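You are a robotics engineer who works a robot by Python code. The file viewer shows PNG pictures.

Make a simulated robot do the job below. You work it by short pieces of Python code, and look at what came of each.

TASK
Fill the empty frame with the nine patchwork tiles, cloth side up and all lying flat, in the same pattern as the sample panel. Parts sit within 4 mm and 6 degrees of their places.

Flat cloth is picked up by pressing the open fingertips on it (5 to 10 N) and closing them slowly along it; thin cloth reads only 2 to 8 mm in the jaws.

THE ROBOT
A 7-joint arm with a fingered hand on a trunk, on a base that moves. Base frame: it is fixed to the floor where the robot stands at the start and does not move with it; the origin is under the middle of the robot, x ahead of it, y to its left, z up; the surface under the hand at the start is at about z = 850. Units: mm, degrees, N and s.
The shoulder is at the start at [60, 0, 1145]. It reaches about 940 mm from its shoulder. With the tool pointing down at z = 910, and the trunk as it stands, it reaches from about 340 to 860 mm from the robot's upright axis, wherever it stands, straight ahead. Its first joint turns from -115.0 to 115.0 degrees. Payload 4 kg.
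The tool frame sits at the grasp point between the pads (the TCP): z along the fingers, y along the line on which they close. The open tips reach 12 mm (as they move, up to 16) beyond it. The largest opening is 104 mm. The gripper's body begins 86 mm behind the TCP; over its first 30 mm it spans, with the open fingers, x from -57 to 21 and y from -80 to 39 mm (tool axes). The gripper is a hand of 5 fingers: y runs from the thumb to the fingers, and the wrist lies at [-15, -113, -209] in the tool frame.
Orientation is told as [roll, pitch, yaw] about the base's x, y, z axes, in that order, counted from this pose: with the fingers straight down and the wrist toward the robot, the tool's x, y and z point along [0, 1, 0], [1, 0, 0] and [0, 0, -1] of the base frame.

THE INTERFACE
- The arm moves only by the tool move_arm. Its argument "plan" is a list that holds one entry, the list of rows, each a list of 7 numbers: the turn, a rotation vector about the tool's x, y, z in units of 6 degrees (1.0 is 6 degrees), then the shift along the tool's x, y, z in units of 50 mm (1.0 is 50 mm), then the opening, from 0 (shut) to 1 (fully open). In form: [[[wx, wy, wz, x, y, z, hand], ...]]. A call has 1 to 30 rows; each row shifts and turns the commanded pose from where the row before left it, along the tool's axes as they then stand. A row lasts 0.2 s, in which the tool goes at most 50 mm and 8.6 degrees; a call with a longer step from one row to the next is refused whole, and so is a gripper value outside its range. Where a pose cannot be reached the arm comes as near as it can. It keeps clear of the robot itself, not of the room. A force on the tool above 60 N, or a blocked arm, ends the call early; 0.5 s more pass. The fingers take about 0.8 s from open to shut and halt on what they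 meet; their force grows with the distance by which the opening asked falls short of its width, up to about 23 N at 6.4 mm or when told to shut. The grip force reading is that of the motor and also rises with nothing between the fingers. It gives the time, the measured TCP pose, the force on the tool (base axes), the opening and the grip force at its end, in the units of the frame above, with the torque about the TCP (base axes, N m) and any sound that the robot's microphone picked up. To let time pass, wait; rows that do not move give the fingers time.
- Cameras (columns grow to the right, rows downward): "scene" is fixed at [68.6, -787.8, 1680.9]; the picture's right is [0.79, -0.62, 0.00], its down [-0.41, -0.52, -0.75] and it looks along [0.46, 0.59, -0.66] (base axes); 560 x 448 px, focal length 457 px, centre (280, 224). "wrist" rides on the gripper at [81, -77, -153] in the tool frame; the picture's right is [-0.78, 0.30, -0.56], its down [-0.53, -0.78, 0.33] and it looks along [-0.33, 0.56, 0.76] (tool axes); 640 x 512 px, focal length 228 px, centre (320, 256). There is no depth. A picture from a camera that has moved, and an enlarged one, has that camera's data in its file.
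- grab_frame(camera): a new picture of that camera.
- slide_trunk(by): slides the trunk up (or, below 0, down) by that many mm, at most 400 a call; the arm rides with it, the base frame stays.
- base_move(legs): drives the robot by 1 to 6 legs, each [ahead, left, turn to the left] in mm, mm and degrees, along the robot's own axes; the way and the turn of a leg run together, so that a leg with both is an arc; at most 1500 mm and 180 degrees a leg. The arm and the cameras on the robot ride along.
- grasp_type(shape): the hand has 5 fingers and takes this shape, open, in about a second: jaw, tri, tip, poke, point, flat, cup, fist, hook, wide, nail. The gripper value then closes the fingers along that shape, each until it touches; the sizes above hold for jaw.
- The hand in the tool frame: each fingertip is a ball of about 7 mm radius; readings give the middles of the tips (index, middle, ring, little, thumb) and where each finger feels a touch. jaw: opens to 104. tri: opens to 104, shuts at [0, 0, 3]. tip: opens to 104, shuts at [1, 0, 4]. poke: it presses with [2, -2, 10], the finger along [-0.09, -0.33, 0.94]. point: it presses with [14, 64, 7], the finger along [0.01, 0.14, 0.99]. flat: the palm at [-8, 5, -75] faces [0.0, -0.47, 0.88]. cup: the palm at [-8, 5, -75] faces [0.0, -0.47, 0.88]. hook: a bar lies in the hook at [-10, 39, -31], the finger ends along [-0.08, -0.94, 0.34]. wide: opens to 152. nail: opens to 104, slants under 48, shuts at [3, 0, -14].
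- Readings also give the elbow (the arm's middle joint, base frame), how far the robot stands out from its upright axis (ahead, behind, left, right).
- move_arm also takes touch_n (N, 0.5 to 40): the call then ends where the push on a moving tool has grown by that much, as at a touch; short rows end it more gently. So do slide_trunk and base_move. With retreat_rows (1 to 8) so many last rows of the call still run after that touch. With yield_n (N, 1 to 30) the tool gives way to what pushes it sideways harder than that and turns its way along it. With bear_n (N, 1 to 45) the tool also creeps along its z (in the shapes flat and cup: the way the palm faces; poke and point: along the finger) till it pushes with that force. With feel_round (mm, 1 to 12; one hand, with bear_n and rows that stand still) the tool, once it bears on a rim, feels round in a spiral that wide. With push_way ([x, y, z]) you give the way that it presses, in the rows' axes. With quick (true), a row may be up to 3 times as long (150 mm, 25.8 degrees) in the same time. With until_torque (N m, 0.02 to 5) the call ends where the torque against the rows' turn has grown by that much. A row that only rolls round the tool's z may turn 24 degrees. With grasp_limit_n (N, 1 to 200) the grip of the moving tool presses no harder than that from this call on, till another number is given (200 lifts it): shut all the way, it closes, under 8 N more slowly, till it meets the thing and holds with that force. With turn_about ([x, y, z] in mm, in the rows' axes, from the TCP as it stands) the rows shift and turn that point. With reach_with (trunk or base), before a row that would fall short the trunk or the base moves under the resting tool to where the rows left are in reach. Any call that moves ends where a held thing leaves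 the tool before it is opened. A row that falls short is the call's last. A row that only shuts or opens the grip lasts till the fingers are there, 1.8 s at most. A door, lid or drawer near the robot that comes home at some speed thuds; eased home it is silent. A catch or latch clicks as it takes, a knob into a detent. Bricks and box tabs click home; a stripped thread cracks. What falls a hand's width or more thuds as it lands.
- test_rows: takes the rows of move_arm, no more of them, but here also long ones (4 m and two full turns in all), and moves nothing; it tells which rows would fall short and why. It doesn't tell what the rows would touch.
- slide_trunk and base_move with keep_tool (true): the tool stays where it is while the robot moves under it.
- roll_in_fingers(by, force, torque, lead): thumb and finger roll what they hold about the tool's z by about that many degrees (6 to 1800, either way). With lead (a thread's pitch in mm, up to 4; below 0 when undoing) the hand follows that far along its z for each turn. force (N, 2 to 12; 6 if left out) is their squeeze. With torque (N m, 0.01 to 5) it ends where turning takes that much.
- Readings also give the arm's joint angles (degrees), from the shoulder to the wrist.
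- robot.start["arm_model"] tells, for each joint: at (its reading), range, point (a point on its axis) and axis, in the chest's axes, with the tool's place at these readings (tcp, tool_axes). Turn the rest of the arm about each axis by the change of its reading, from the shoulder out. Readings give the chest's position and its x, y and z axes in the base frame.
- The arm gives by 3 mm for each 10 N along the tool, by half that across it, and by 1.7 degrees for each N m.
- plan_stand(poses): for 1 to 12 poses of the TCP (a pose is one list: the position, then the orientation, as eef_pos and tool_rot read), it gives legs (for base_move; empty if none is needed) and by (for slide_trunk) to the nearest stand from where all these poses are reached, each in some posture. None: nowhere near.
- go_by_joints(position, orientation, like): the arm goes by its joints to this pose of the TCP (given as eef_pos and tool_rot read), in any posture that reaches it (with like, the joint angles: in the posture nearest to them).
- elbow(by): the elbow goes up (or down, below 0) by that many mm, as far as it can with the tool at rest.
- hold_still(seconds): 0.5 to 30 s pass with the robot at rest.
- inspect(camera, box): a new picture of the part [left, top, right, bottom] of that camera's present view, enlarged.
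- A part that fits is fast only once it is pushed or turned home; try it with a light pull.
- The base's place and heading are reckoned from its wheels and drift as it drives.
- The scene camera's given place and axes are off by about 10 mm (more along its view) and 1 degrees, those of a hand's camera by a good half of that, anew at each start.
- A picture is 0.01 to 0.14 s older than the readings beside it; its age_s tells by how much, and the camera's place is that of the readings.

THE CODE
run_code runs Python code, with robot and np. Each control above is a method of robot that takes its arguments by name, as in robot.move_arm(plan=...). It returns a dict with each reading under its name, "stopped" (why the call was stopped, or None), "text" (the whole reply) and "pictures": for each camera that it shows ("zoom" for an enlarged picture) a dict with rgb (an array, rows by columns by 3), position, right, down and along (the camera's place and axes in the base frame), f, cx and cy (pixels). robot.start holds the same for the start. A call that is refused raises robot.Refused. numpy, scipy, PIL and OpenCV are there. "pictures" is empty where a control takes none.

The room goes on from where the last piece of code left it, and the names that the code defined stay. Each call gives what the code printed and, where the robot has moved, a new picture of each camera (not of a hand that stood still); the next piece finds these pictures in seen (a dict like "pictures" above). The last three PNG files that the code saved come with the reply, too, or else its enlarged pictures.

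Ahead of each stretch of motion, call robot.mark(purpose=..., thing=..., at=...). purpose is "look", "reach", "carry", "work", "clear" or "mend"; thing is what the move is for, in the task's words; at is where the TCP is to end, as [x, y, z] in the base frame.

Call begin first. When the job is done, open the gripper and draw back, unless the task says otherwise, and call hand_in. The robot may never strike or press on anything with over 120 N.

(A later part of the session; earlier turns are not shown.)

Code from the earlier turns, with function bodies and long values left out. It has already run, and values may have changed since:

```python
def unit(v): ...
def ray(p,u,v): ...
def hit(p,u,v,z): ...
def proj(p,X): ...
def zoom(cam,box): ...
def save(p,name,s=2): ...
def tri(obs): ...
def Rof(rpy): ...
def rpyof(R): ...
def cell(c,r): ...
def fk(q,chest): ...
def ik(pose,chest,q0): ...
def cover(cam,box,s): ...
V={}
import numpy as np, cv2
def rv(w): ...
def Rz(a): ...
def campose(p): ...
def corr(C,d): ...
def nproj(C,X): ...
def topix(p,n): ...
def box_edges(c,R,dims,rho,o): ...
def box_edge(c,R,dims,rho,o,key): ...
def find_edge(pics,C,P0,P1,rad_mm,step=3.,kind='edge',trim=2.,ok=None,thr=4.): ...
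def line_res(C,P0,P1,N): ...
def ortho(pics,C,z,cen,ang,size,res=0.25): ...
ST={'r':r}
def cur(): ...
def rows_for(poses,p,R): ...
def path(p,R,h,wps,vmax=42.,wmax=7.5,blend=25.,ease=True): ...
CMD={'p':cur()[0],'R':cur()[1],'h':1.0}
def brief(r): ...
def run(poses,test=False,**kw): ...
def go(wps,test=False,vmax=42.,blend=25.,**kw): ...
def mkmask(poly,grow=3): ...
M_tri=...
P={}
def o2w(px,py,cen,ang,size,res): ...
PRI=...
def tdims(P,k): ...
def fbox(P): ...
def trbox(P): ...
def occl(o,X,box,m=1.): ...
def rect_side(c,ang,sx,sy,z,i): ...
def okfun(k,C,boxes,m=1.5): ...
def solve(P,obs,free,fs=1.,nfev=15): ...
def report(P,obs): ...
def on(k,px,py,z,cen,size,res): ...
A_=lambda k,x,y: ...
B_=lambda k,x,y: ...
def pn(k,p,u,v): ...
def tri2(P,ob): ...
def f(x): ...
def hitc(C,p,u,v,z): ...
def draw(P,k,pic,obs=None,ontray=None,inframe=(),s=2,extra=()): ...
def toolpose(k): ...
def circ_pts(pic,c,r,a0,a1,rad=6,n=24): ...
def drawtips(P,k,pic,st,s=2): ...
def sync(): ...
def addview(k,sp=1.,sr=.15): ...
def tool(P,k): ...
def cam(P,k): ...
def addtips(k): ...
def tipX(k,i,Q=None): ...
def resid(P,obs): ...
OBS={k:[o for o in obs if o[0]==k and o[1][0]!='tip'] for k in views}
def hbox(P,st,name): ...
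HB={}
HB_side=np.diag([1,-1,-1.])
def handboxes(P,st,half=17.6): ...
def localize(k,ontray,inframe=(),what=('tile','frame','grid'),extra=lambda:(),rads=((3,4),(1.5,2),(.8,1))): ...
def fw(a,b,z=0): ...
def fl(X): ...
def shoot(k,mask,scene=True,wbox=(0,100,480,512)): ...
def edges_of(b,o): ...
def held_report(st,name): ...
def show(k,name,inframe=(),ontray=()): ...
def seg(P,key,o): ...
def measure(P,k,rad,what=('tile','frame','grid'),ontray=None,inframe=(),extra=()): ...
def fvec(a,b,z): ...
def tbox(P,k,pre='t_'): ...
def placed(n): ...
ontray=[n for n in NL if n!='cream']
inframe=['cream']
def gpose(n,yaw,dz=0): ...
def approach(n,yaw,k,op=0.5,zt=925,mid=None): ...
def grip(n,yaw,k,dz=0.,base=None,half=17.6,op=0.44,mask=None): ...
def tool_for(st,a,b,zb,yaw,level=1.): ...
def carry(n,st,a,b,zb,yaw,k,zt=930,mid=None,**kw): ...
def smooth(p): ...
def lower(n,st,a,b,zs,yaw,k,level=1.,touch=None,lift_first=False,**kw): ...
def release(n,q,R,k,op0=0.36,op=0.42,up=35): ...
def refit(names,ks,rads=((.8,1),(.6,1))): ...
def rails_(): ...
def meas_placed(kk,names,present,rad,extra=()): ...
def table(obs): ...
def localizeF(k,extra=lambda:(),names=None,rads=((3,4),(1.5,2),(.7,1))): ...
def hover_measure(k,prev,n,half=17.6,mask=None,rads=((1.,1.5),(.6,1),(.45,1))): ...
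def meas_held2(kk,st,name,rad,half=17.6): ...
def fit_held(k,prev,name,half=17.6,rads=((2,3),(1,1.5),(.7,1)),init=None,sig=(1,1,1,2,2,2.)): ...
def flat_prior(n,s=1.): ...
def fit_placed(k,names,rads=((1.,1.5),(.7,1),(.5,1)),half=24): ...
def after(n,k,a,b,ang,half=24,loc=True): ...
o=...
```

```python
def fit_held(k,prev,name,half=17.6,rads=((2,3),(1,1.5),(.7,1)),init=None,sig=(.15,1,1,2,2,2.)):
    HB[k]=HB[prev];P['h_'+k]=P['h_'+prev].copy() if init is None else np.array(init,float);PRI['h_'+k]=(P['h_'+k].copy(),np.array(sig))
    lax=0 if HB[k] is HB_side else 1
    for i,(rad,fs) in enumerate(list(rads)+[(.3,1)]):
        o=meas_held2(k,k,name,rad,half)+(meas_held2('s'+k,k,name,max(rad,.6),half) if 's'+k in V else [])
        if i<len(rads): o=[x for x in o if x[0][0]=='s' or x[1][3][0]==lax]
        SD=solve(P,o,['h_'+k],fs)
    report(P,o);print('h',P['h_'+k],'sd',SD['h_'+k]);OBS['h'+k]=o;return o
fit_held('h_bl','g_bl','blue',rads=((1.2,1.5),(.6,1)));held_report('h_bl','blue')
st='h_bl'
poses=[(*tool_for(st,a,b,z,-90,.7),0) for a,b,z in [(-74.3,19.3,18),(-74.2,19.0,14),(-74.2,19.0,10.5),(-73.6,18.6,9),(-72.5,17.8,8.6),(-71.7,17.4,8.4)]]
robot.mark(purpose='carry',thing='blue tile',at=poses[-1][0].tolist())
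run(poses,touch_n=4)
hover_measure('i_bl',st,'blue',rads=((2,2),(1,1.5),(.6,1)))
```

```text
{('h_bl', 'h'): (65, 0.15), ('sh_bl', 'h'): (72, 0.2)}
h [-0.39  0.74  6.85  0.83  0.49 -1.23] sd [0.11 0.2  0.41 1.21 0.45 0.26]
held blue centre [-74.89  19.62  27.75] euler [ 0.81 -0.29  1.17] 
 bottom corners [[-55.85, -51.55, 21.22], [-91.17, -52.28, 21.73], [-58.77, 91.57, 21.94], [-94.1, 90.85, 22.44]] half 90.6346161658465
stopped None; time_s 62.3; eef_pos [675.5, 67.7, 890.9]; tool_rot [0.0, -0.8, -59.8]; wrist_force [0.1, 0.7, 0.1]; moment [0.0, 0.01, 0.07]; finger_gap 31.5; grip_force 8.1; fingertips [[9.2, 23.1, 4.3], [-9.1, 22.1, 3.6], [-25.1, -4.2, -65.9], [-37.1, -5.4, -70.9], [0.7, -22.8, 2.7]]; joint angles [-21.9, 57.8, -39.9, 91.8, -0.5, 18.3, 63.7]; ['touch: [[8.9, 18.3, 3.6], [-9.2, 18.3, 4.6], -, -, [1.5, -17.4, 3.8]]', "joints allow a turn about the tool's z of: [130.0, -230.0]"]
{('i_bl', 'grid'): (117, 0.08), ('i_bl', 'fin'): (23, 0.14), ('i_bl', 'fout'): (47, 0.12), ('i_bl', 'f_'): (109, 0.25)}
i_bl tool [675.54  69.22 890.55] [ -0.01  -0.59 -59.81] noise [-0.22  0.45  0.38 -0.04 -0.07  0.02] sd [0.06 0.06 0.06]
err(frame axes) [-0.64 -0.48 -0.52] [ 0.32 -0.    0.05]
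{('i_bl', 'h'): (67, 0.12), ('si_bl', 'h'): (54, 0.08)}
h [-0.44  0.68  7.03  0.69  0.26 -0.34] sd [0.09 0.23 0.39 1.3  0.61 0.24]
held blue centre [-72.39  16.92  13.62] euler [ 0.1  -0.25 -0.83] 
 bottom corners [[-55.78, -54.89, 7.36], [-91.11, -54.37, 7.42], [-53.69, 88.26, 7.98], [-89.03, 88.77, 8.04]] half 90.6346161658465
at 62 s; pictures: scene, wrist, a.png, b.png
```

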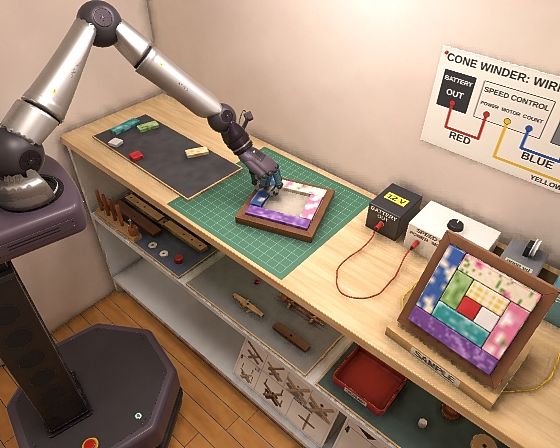

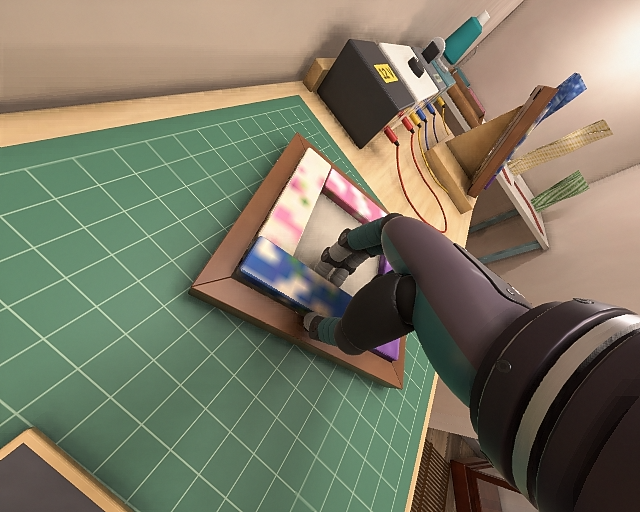

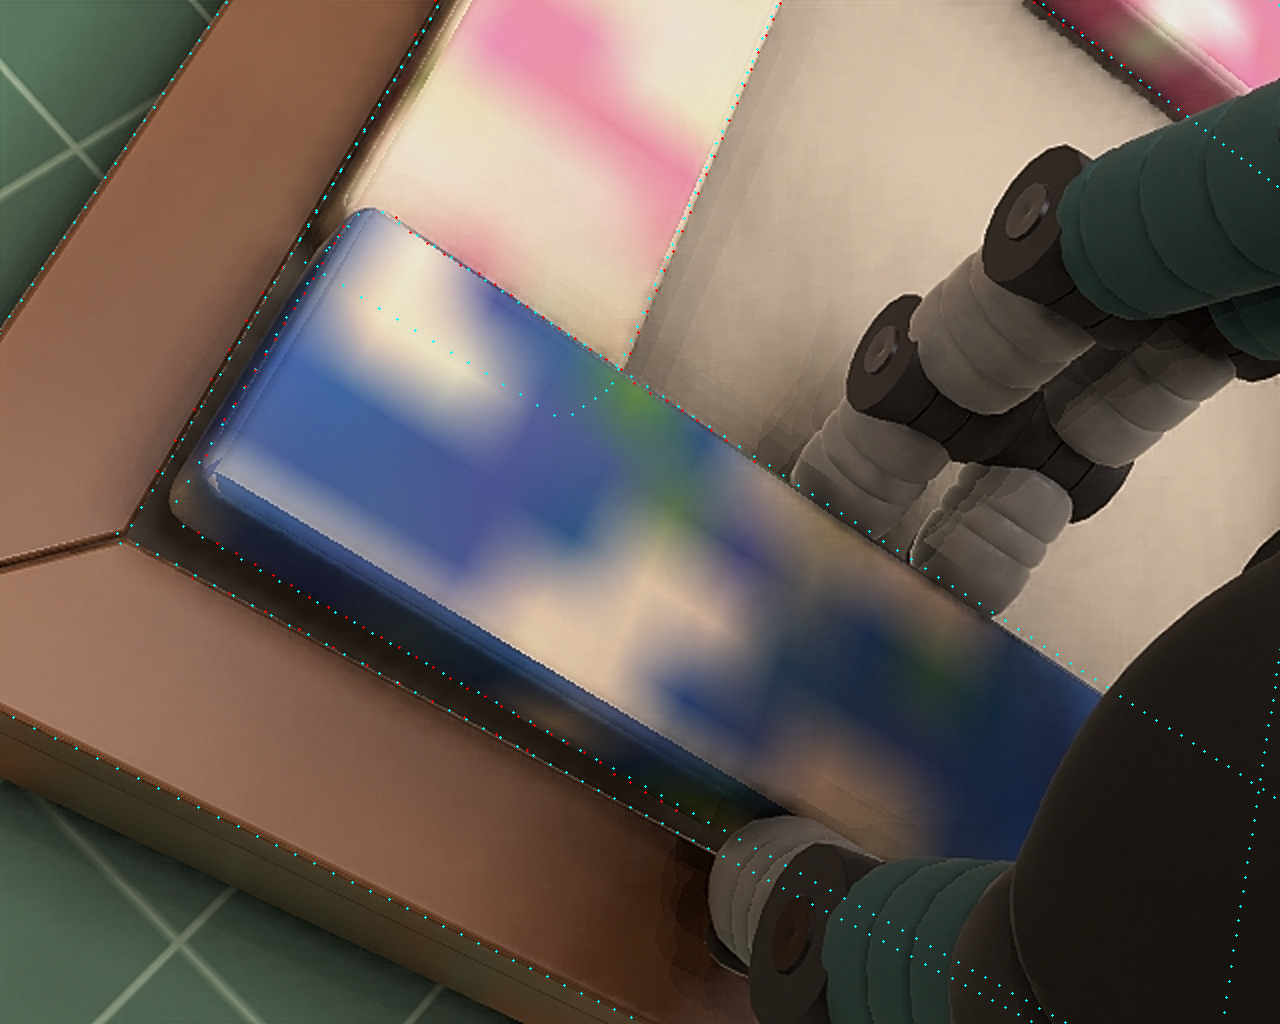

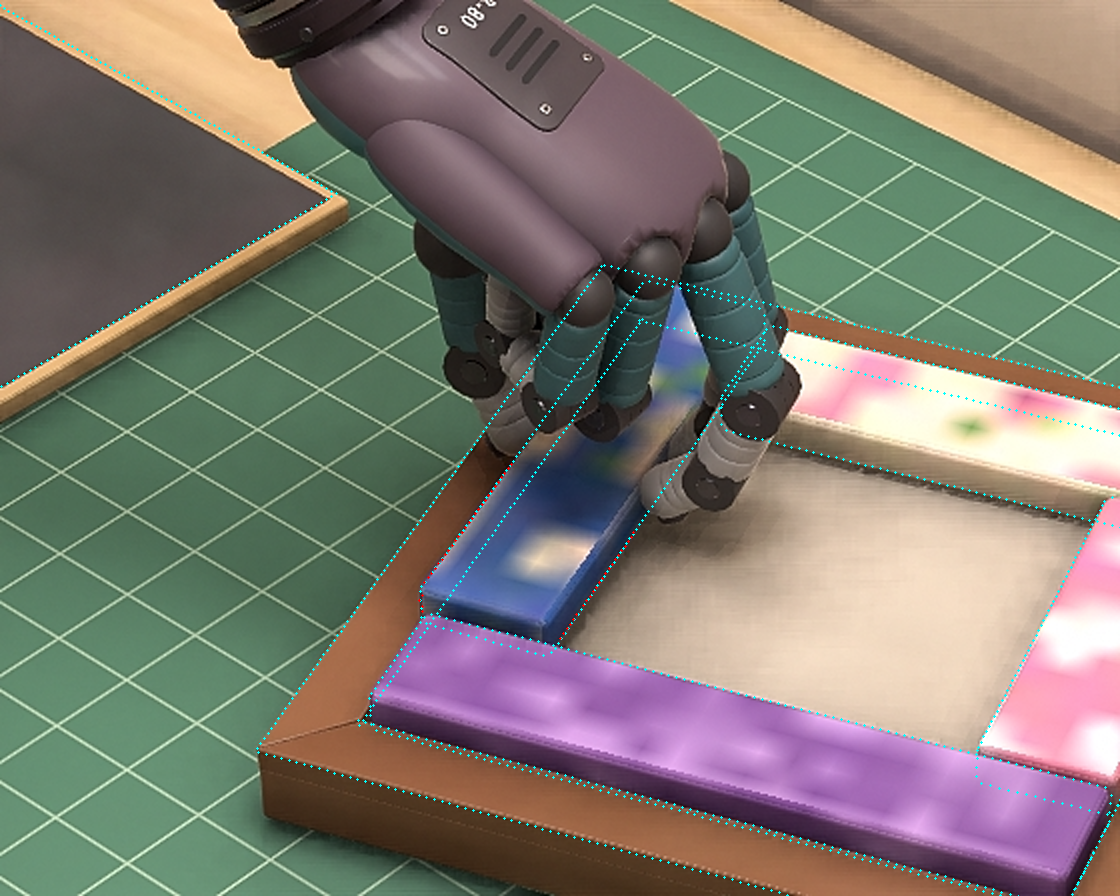

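```python
k='i_bl'
a=zoom('wrist',[225,220,332,306]);b=zoom('wrist',[320,290,427,376]);V[k]+=[a,b]
V['s'+k]=[zoom('scene',[230,175,323,249])]+V['s'+k]
P['h_'+k]=np.array([-.4,.3,7.3,.5,.2,.2]);PRI['h_'+k]=(P['h_'+k].copy(),np.array([.2,1,.5,2,2,2.]))
for rad in (.8,.5):
    o=meas_held2(k,k,'blue',rad)+meas_held2('s'+k,k,'blue',rad+.4);SD=solve(P,o,['h_'+k],1)
OBS['h'+k]=o;table(o);print(P['h_'+k],SD['h_'+k]);held_report(k,'blue')
ex=edges_of(hbox(P,k,'blue'),cam(P,k)[0])
save(draw(P,k,a,o,[],extra=ex),'a.png',1);save(draw(P,k,b,o,[],extra=ex),'b.png',1)
save(draw(P,'s'+k,V['s'+k][0],o,[],extra=edges_of(hbox(P,k,'blue'),cam(P,'s0')[0]),s=3)[100:1000,100:1100],'c.png',1)
```

```text
i_bl ('h', 'i_bl', 'blue', (0, -1, 1)) 26 0.09 0.23
i_bl ('h', 'i_bl', 'blue', (0, 1, -1)) 29 -0.02 0.18
i_bl ('h', 'i_bl', 'blue', (1, 1, -1)) 12 0.15 0.08
si_bl ('h', 'i_bl', 'blue', (0, -1, -1)) 22 0.09 0.08
si_bl ('h', 'i_bl', 'blue', (0, 1, 1)) 27 -0.01 0.07
[-0.44  0.63  7.27  0.61  0.35 -0.19] [0.12 0.23 0.33 1.27 0.62 0.23]
held blue centre [-72.44  16.92  13.38] euler [ 0.02 -0.33 -0.99] 
 bottom corners [[-56.01, -54.92, 7.04], [-91.34, -54.31, 7.05], [-53.54, 88.21, 7.87], [-88.87, 88.82, 7.89]] half 90.6346161658465
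at 62 s; pictures: a.png, b.png, c.png
```

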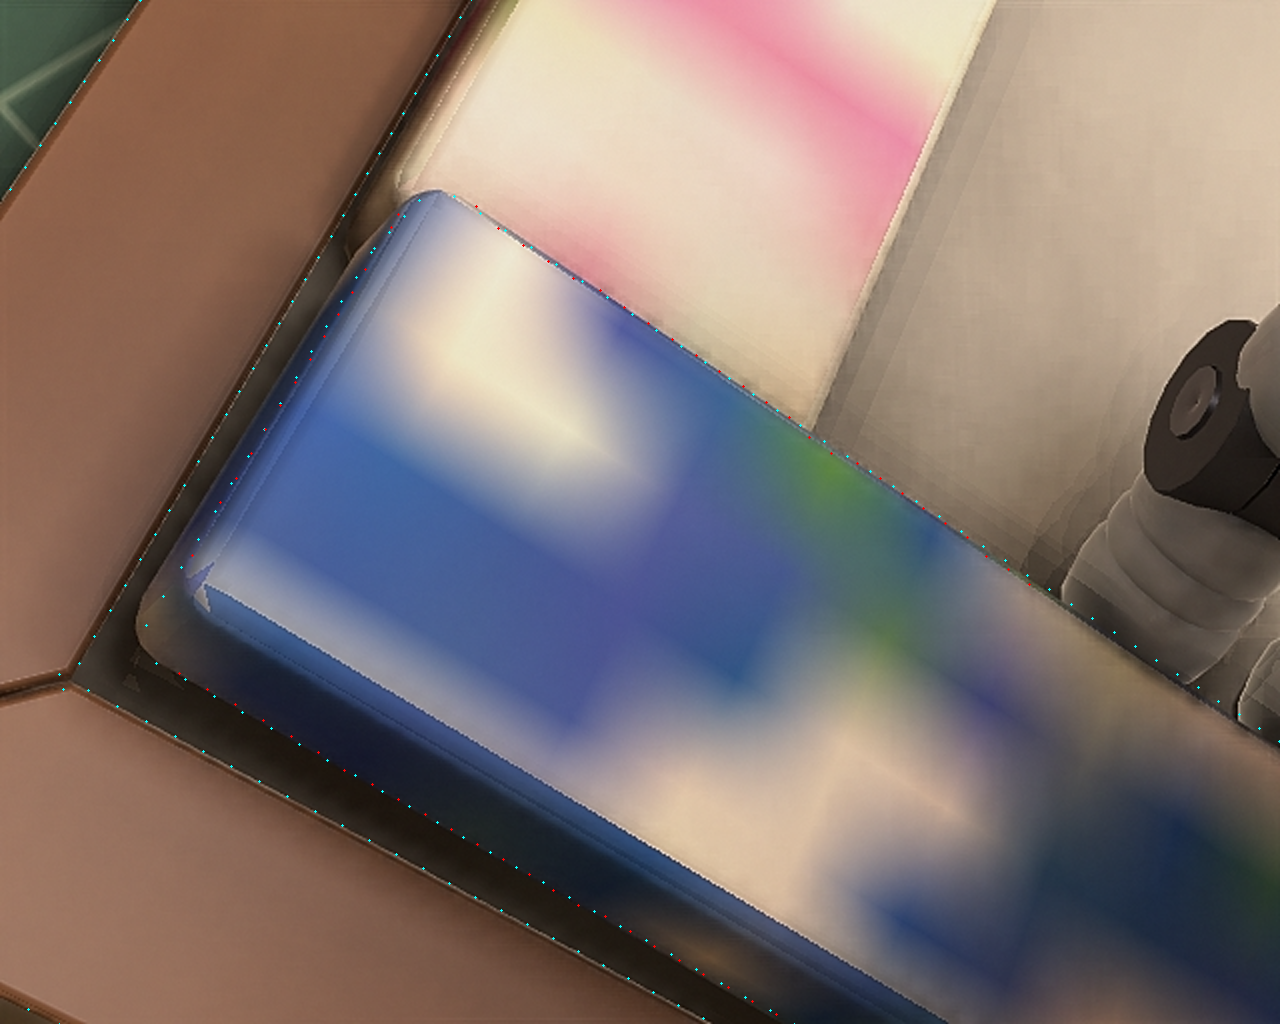

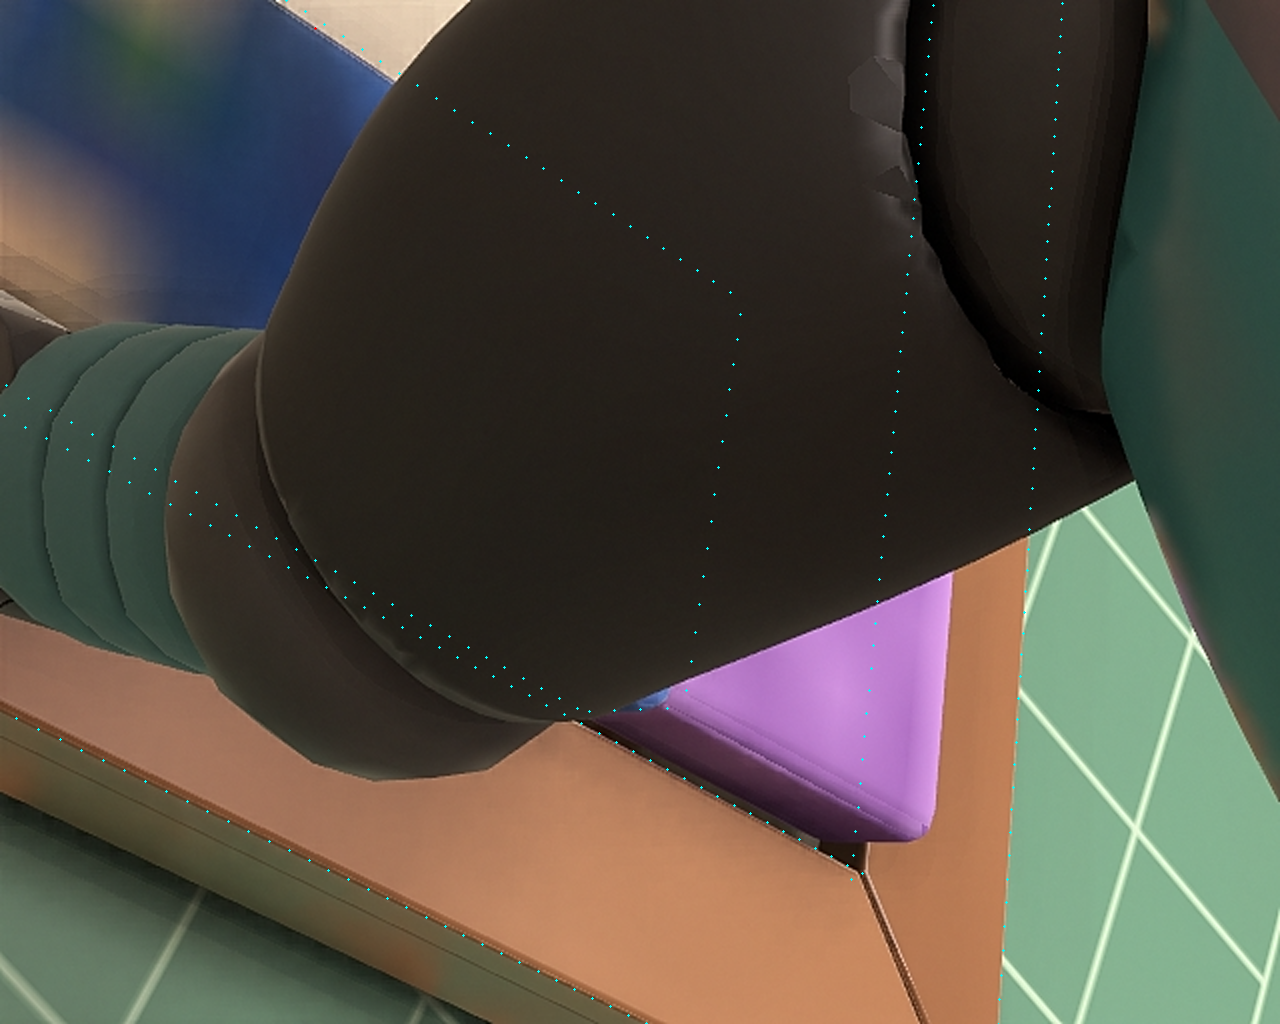

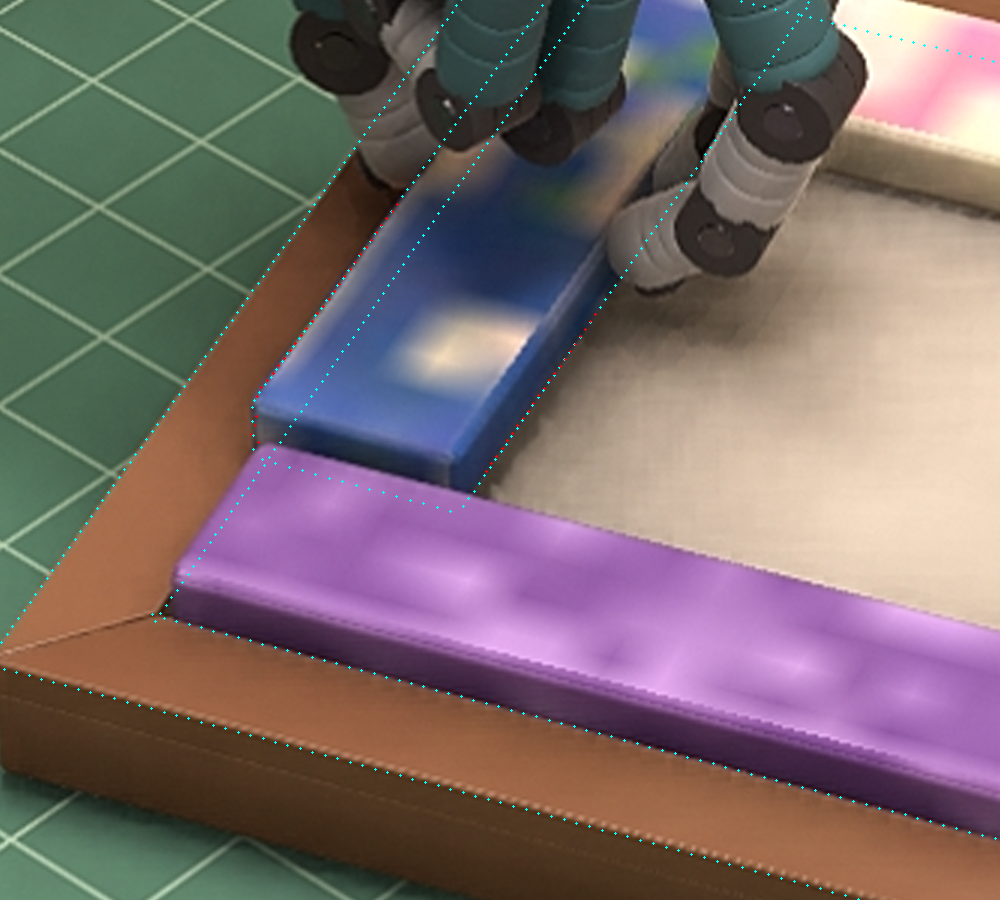

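```python
st='i_bl';P['h_'+st]=np.array([-.1,.5,7.3,.5,.3,-.1])
CMD['p'],CMD['R']=tool(P,st)
poses=[(*tool_for(st,a,b,z,-90+y,.7),0) for a,b,z,y in [(-71.7,17.6,8.0,.1),(-71.7,17.6,8.0,.1),(-71.7,17.6,7.0,.1),(-71.7,17.6,5.8,.1),(-71.8,17.6,4.6,.1),(-72.0,17.6,3.8,0)]]
robot.mark(purpose='carry',thing='blue tile',at=poses[-1][0].tolist())
run(poses,touch_n=4)
hover_measure('j_bl',st,'blue',rads=((.9,1.5),(.6,1)))
```

```text
stopped None; time_s 63.9; eef_pos [675.9, 67.1, 888.9]; tool_rot [0.0, -0.6, -58.8]; wrist_force [-0.1, -0.1, 0.6]; moment [0.01, -0.02, 0.04]; finger_gap 31.5; grip_force 8.1; fingertips [[9.2, 23.1, 4.3], [-9.1, 22.1, 3.6], [-25.1, -4.2, -65.9], [-37.1, -5.4, -70.9], [0.7, -22.8, 2.7]]; joint angles [-21.4, 57.8, -39.4, 92.0, -0.8, 17.3, 62.9]; ['touch: [[9.1, 18.8, 4.3], [-8.5, 18.1, 3.9], -, -, [0.3, -18.5, 3.5]]', "joints allow a turn about the tool's z of: [130.0, -230.0]"]
{('j_bl', 'grid'): (116, 0.08), ('j_bl', 'fin'): (13, 0.46), ('j_bl', 'fout'): (48, 0.12), ('j_bl', 'f_'): (110, 0.1)}
j_bl tool [675.78  68.33 887.68] [ -0.06  -0.59 -58.78] noise [ 0.31  1.08  1.66  0.06 -0.02 -0.03] sd [0.06 0.06 0.06]
err(frame axes) [ 0.28 -0.62  0.75] [ 0.15 -0.24 -0.05]
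{('j_bl', 'h'): (68, 0.11), ('sj_bl', 'h'): (48, 0.07)}
h [-0.15  0.31  7.61  0.31  0.86  0.43] sd [0.11 0.21 0.41 1.26 0.56 0.28]
held blue centre [-71.87  16.95  10.15] euler [-0.28 -0.8  -0.57] 
 bottom corners [[-54.88, -54.71, 3.32], [-90.22, -54.36, 3.15], [-53.46, 88.42, 5.32], [-88.8, 88.78, 5.15]] half 90.6346161658465
at 64 s; pictures: scene, wrist, a.png, b.png
```

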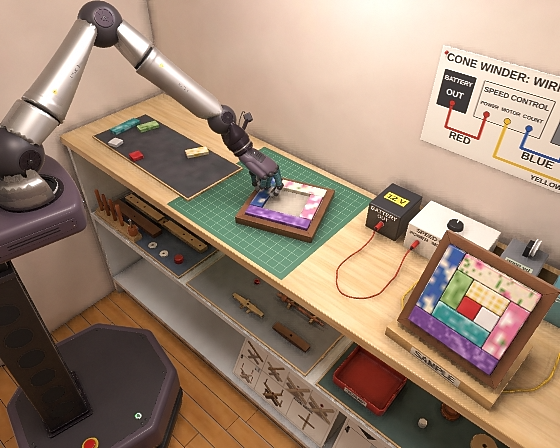

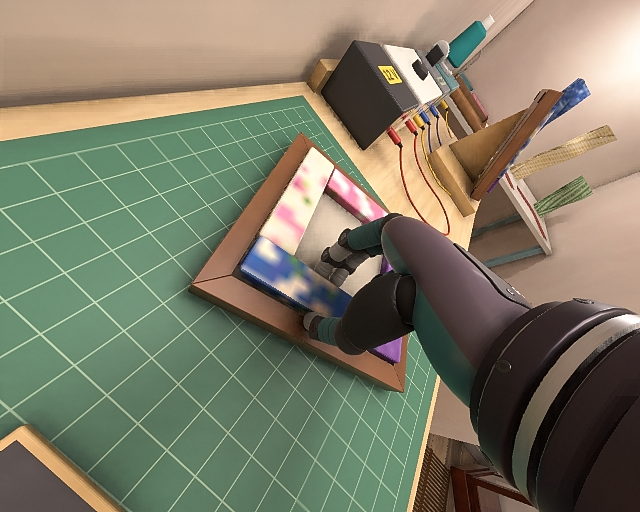

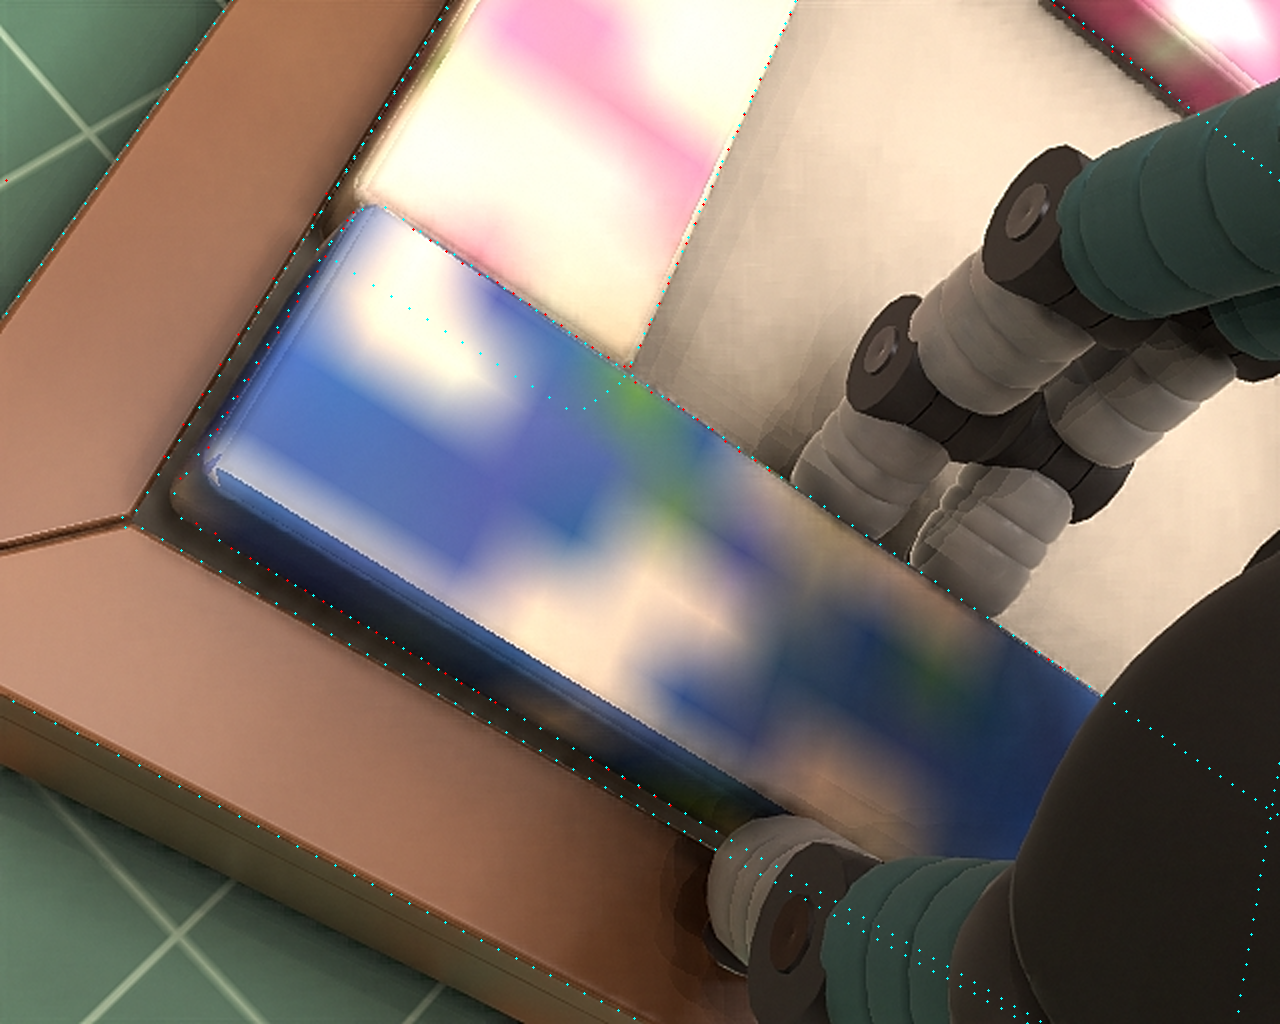

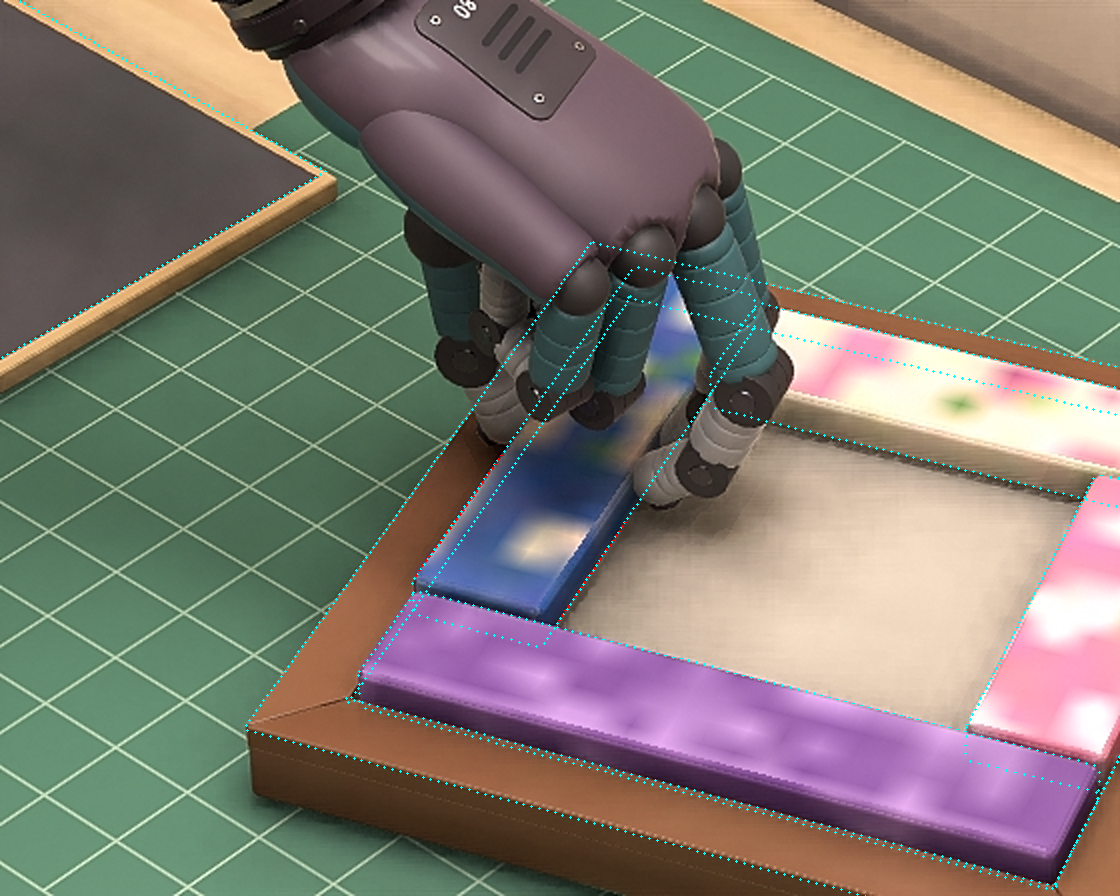

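```python
q=CMD['p']+fvec(-1.1,0.2,-0.8)
release('blue',q,Rz(0.4)@CMD['R'],'r_bl')
after('blue','r_bl',-72.5,17.2,0);table(OBS['hr_bl'])
```

```text
stopped None; time_s 64.6; eef_pos [675.6, 67.4, 888.8]; tool_rot [0.0, -0.6, -58.8]; wrist_force [0.5, -0.1, 1.3]; moment [0.04, -0.03, 0.03]; finger_gap 31.0; grip_force 8.0; fingertips [[9.2, 23.1, 4.3], [-9.1, 22.1, 3.6], [-25.1, -4.2, -65.9], [-37.1, -5.4, -70.9], [0.7, -22.8, 2.7]]; joint angles [-21.4, 57.8, -39.4, 92.0, -0.8, 17.3, 62.9]; ['touch: [[8.2, 17.5, 3.9], [-8.6, 18.0, 4.2], -, -, [1.5, -19.4, 4.7]]', "joints allow a turn about the tool's z of: [130.0, -230.0]"]
stopped None; time_s 66.8; eef_pos [674.7, 70.4, 922.4]; tool_rot [-0.2, -0.6, -58.4]; wrist_force [-0.7, -0.6, 0.6]; moment [0.0, 0.05, -0.03]; finger_gap 47.6; grip_force 0.0; fingertips [[8.5, 30.3, 4.1], [-8.7, 31.4, 3.8], [-25.2, -6.7, -54.3], [-37.3, -8.2, -62.1], [-0.1, -32.9, 3.3]]; joint angles [-22.0, 53.3, -40.1, 92.6, -1.8, 20.4, 60.9]; ["joints allow a turn about the tool's z of: [130.0, -220.0]"]
{('r_bl', 'grid'): (132, 0.08), ('r_bl', 'fin'): (8, 0.49), ('r_bl', 'fout'): (40, 0.05), ('r_bl', 'f_'): (120, 0.13)}
r_bl tool [675.05  69.73 921.96] [ -0.24  -0.5  -58.39] noise [-1.07  1.27 -1.3   0.08 -0.14 -0.03] sd [0.07 0.08 0.07]
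err [-0.47 -0.09  0.08]
{('r_bl', 'f_'): (58, 0.11), ('sr_bl', 'f_'): (63, 0.24)}
blue centre [-71.7   16.75] ang -0.48 a[-89.97 -53.44] b[-54.97 88.48] corners [[-54.6, -55.0, 1.3], [-90.0, -54.7, 1.3], [-53.4, 88.2, 1.4], [-88.8, 88.5, 1.4]] sd [0.14 0.13 0.18 0.17 0.15 0.1 ]
r_bl ('f_', 'blue', (0, -1, 1)) 26 0.33 0.19
r_bl ('f_', 'blue', (0, 1, -1)) 21 -0.03 0.29
r_bl ('f_', 'blue', (1, 1, -1)) 9 -0.02 0.24
sr_bl ('f_', 'blue', (0, -1, -1)) 29 -0.12 0.27
sr_bl ('f_', 'blue', (0, 1, 1)) 34 -0.29 0.09
at 67 s; pictures: scene, wrist, a.png, b.png
```

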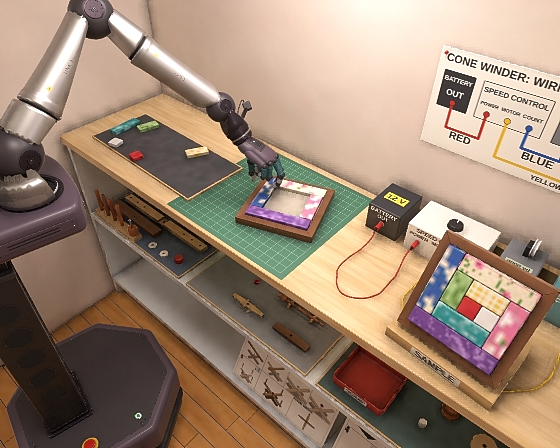

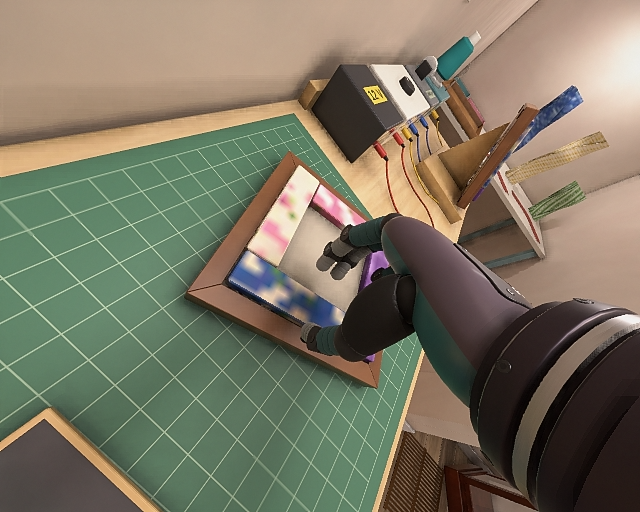

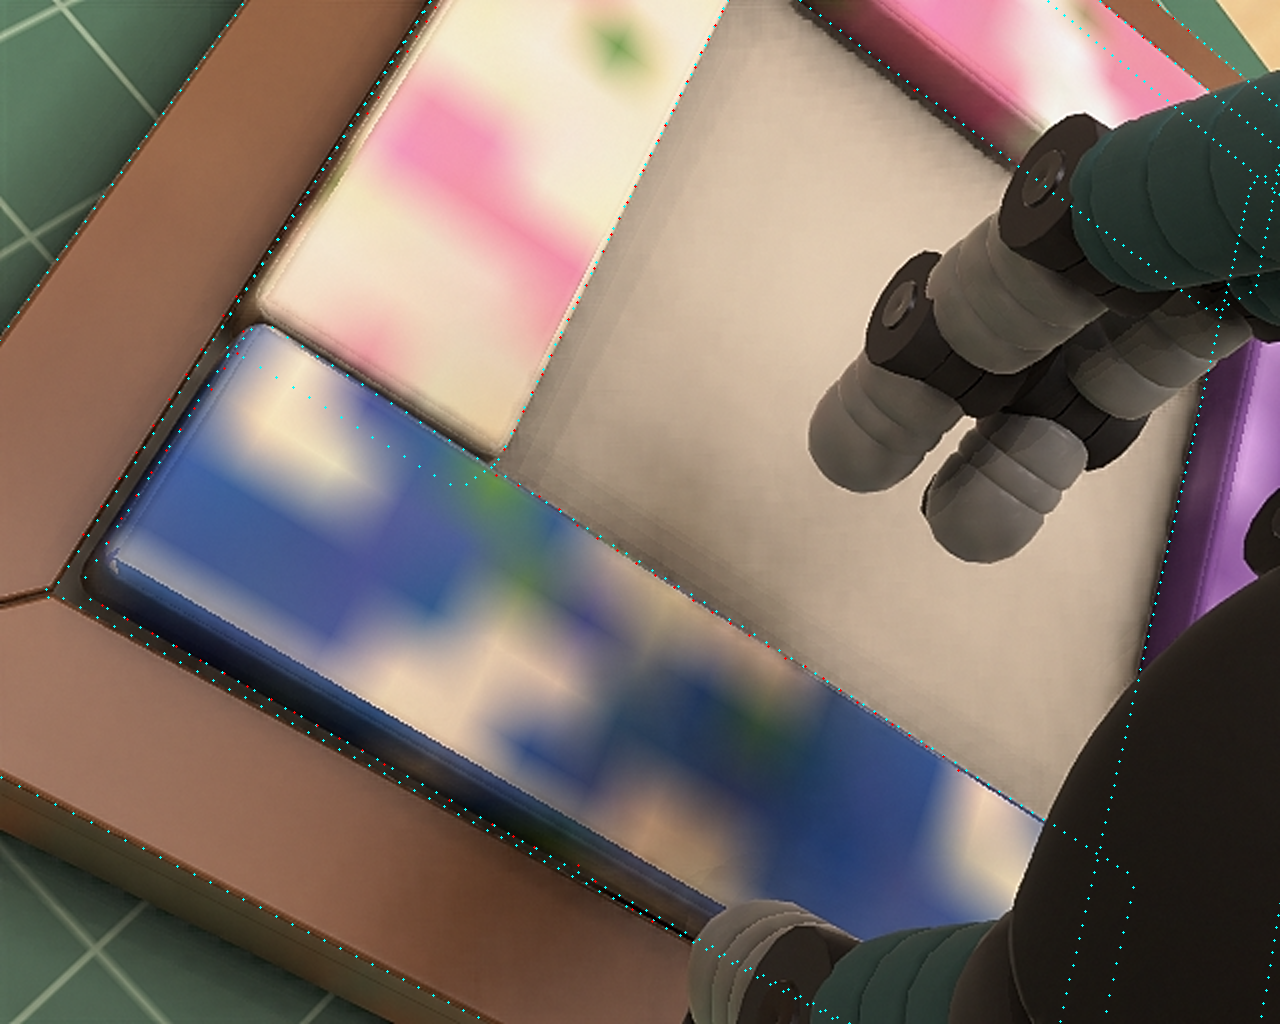

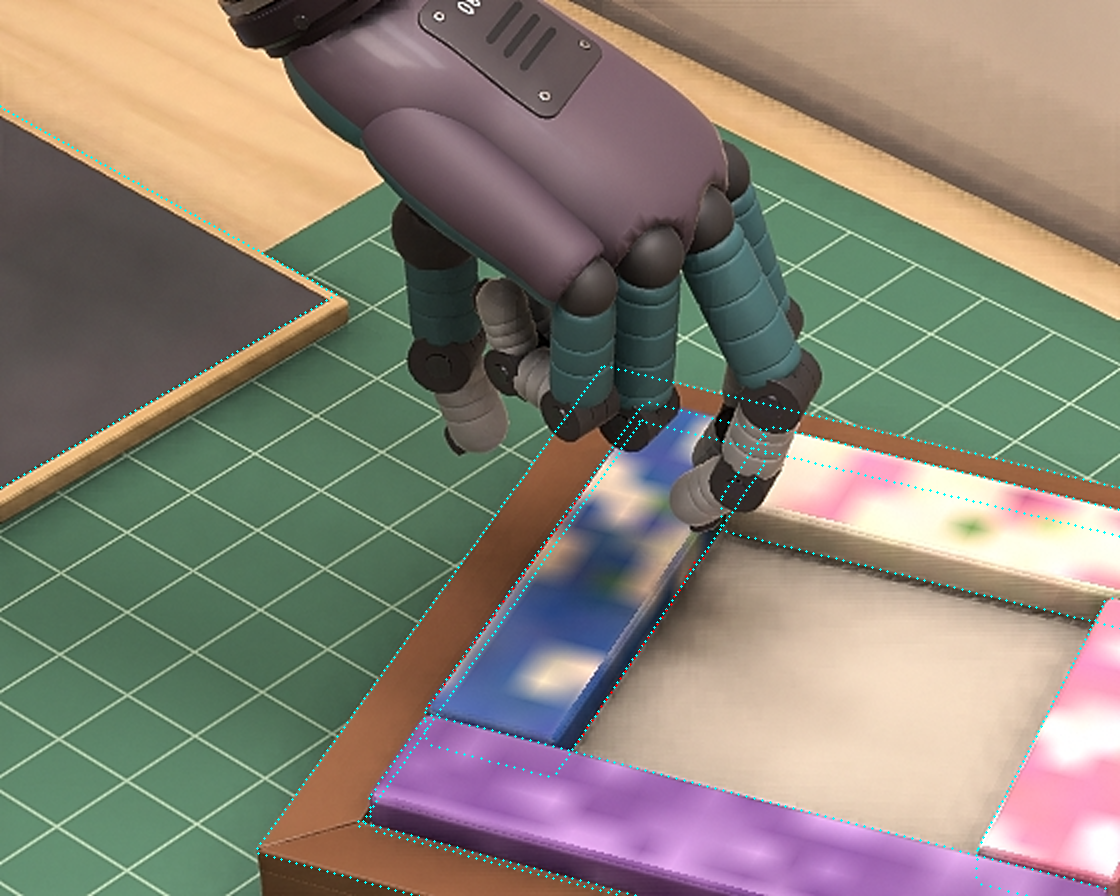

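```python
g,Rg=gpose('teal',105,5);p=CMD['p']
midp=np.array([(p[0]+g[0])/2,(p[1]+g[1])/2,935]);mid=[(midp,Rof([0,0,25]),0.48)]
wps=mid+[(np.array([g[0],g[1],925]),Rg,.5),(g+[0,0,14],Rg,.5),(g,Rg,.5)]
print(len(path(CMD['p'],CMD['R'],CMD['h'],wps)))
print(go(wps,test=True))
```

```text
25
every row is in reach
fingertips at the last pose, as now bent (base frame): [[498.0, 715.0, 874.0], [515.0, 721.0, 874.0], [541.0, 688.0, 933.0], [552.0, 690.0, 940.0], [523.0, 658.0, 875.0]]
at 67 s; pictures: scene, wrist
```

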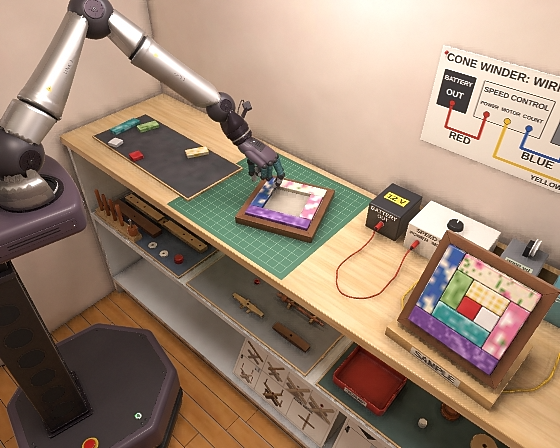

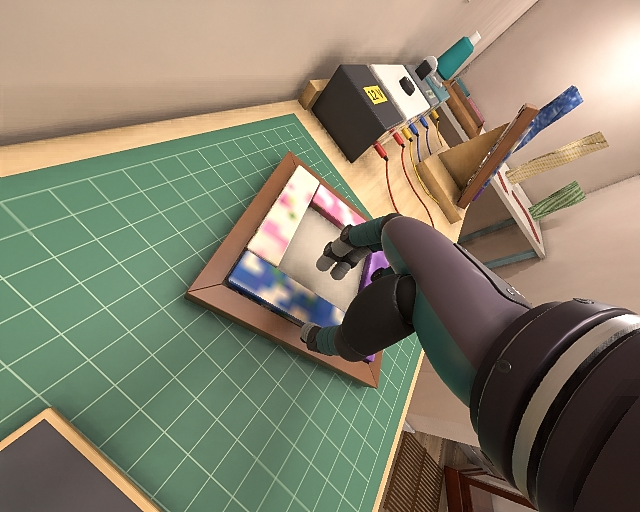

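```python
def approach(n,yaw,k,op=0.5,zt=925,mid=None,dz=6,mask=None):
    g,Rg=gpose(n,yaw,dz);p=CMD['p']
    wps=([(np.array([p[0],p[1],zt]),CMD['R'],CMD['h'])] if p[2]<zt-15 else [])+(mid or [])+[(np.array([g[0],g[1],zt]),Rg,op),(g+[0,0,14],Rg,op),(g,Rg,op)]
    t=go(wps,test=True).split('\n')[0];print(t)
    assert t.startswith('every row')
    robot.mark(purpose='reach',thing=n+' tile',at=gpose(n,yaw)[0].tolist())
    go(wps)
    shoot(k,M_tri if mask is None else mask,wbox=(0,60,480,512))
    p,R=localize(k,ontray,what=('tile','grid'),rads=((4,5),(2,2),(.8,1)));print('err',p-CMD['p'],rpyof(R)-rpyof(CMD['R']))
    CMD['p'],CMD['R']=p,R
    save(draw(P,k,V[k][0],OBS[k],ontray),'a.png',1)
def survey(k,extra_views=()):
    V[k]=[zoom('scene',[232,168,337,252])]
    for n in inframe: flat_prior(n)
    for rad in (1.,.7):
        o=meas_placed(k,inframe,inframe,rad)+sum([meas_placed(v,inframe,inframe,rad) for v in extra_views],[]);solve(P,o,['f_'+n for n in inframe])
    report(P,o)
    for n in inframe: print(n,placed(n))
    save(draw(P,k,V[k][0],o,[],inframe),'c.png',1)
approach('teal',105,'a_te',mid=mid)
survey('sF3',['r_bl'])
```

```text
every row is in reach
stopped None; time_s 72.3; eef_pos [513.6, 688.8, 878.7]; tool_rot [0.0, -0.1, 104.9]; wrist_force [0.0, 0.1, -0.3]; moment [0.0, -0.01, -0.02]; finger_gap 50.9; grip_force 0.0; fingertips [[8.5, 33.2, 3.9], [-9.0, 32.8, 4.3], [-25.2, -6.7, -54.3], [-37.3, -8.2, -62.1], [0.3, -31.9, 2.9]]; joint angles [-7.8, 83.8, 71.3, 69.6, -51.8, 44.6, -43.9]; ["joints allow a turn about the tool's z of: [190.0, -60.0]"]
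{('a_te', 't_'): (148, 0.03)}
a_te tool [515.23 689.36 879.69] [ -0.12   0.05 104.85] noise [ 0.54 -0.85 -0.59  0.04  0.03 -0.12] sd [0.08 0.08 0.18]
err [2.14 0.71 0.79] [-0.12  0.05 -0.26]
{('sF3', 'f_'): (291, 0.17), ('r_bl', 'f_'): (193, 0.17)}
cream centre [18.78 72.56] ang -0.28 a[-52.88 90.45] b[54.54 90.58] corners [[90.5, 89.9, 1.6], [90.3, 54.5, 1.6], [-52.7, 90.6, 1.5], [-52.9, 55.2, 1.6]]
purple centre [  0.76 -72.58] ang 0.22 a[-88.86 90.37] b[-90.59 -54.56] corners [[90.2, -54.6, 1.5], [90.4, -89.9, 1.5], [-88.9, -55.3, 1.6], [-88.7, -90.6, 1.5]]
pink centre [71.77  0.83] ang 1.28 a[52.91 90.63] b[-53.16 54.82] corners [[90.6, -52.4, 1.4], [55.3, -53.2, 1.4], [88.2, 54.8, 1.4], [52.9, 54.0, 1.3]]
blue centre [-71.66  16.83] ang -0.43 a[-89.87 -53.45] b[-54.88 88.54] corners [[-54.5, -54.9, 1.4], [-89.9, -54.6, 1.4], [-53.5, 88.3, 1.5], [-88.8, 88.5, 1.5]]
at 72 s; pictures: scene, wrist, a.png, c.png
```

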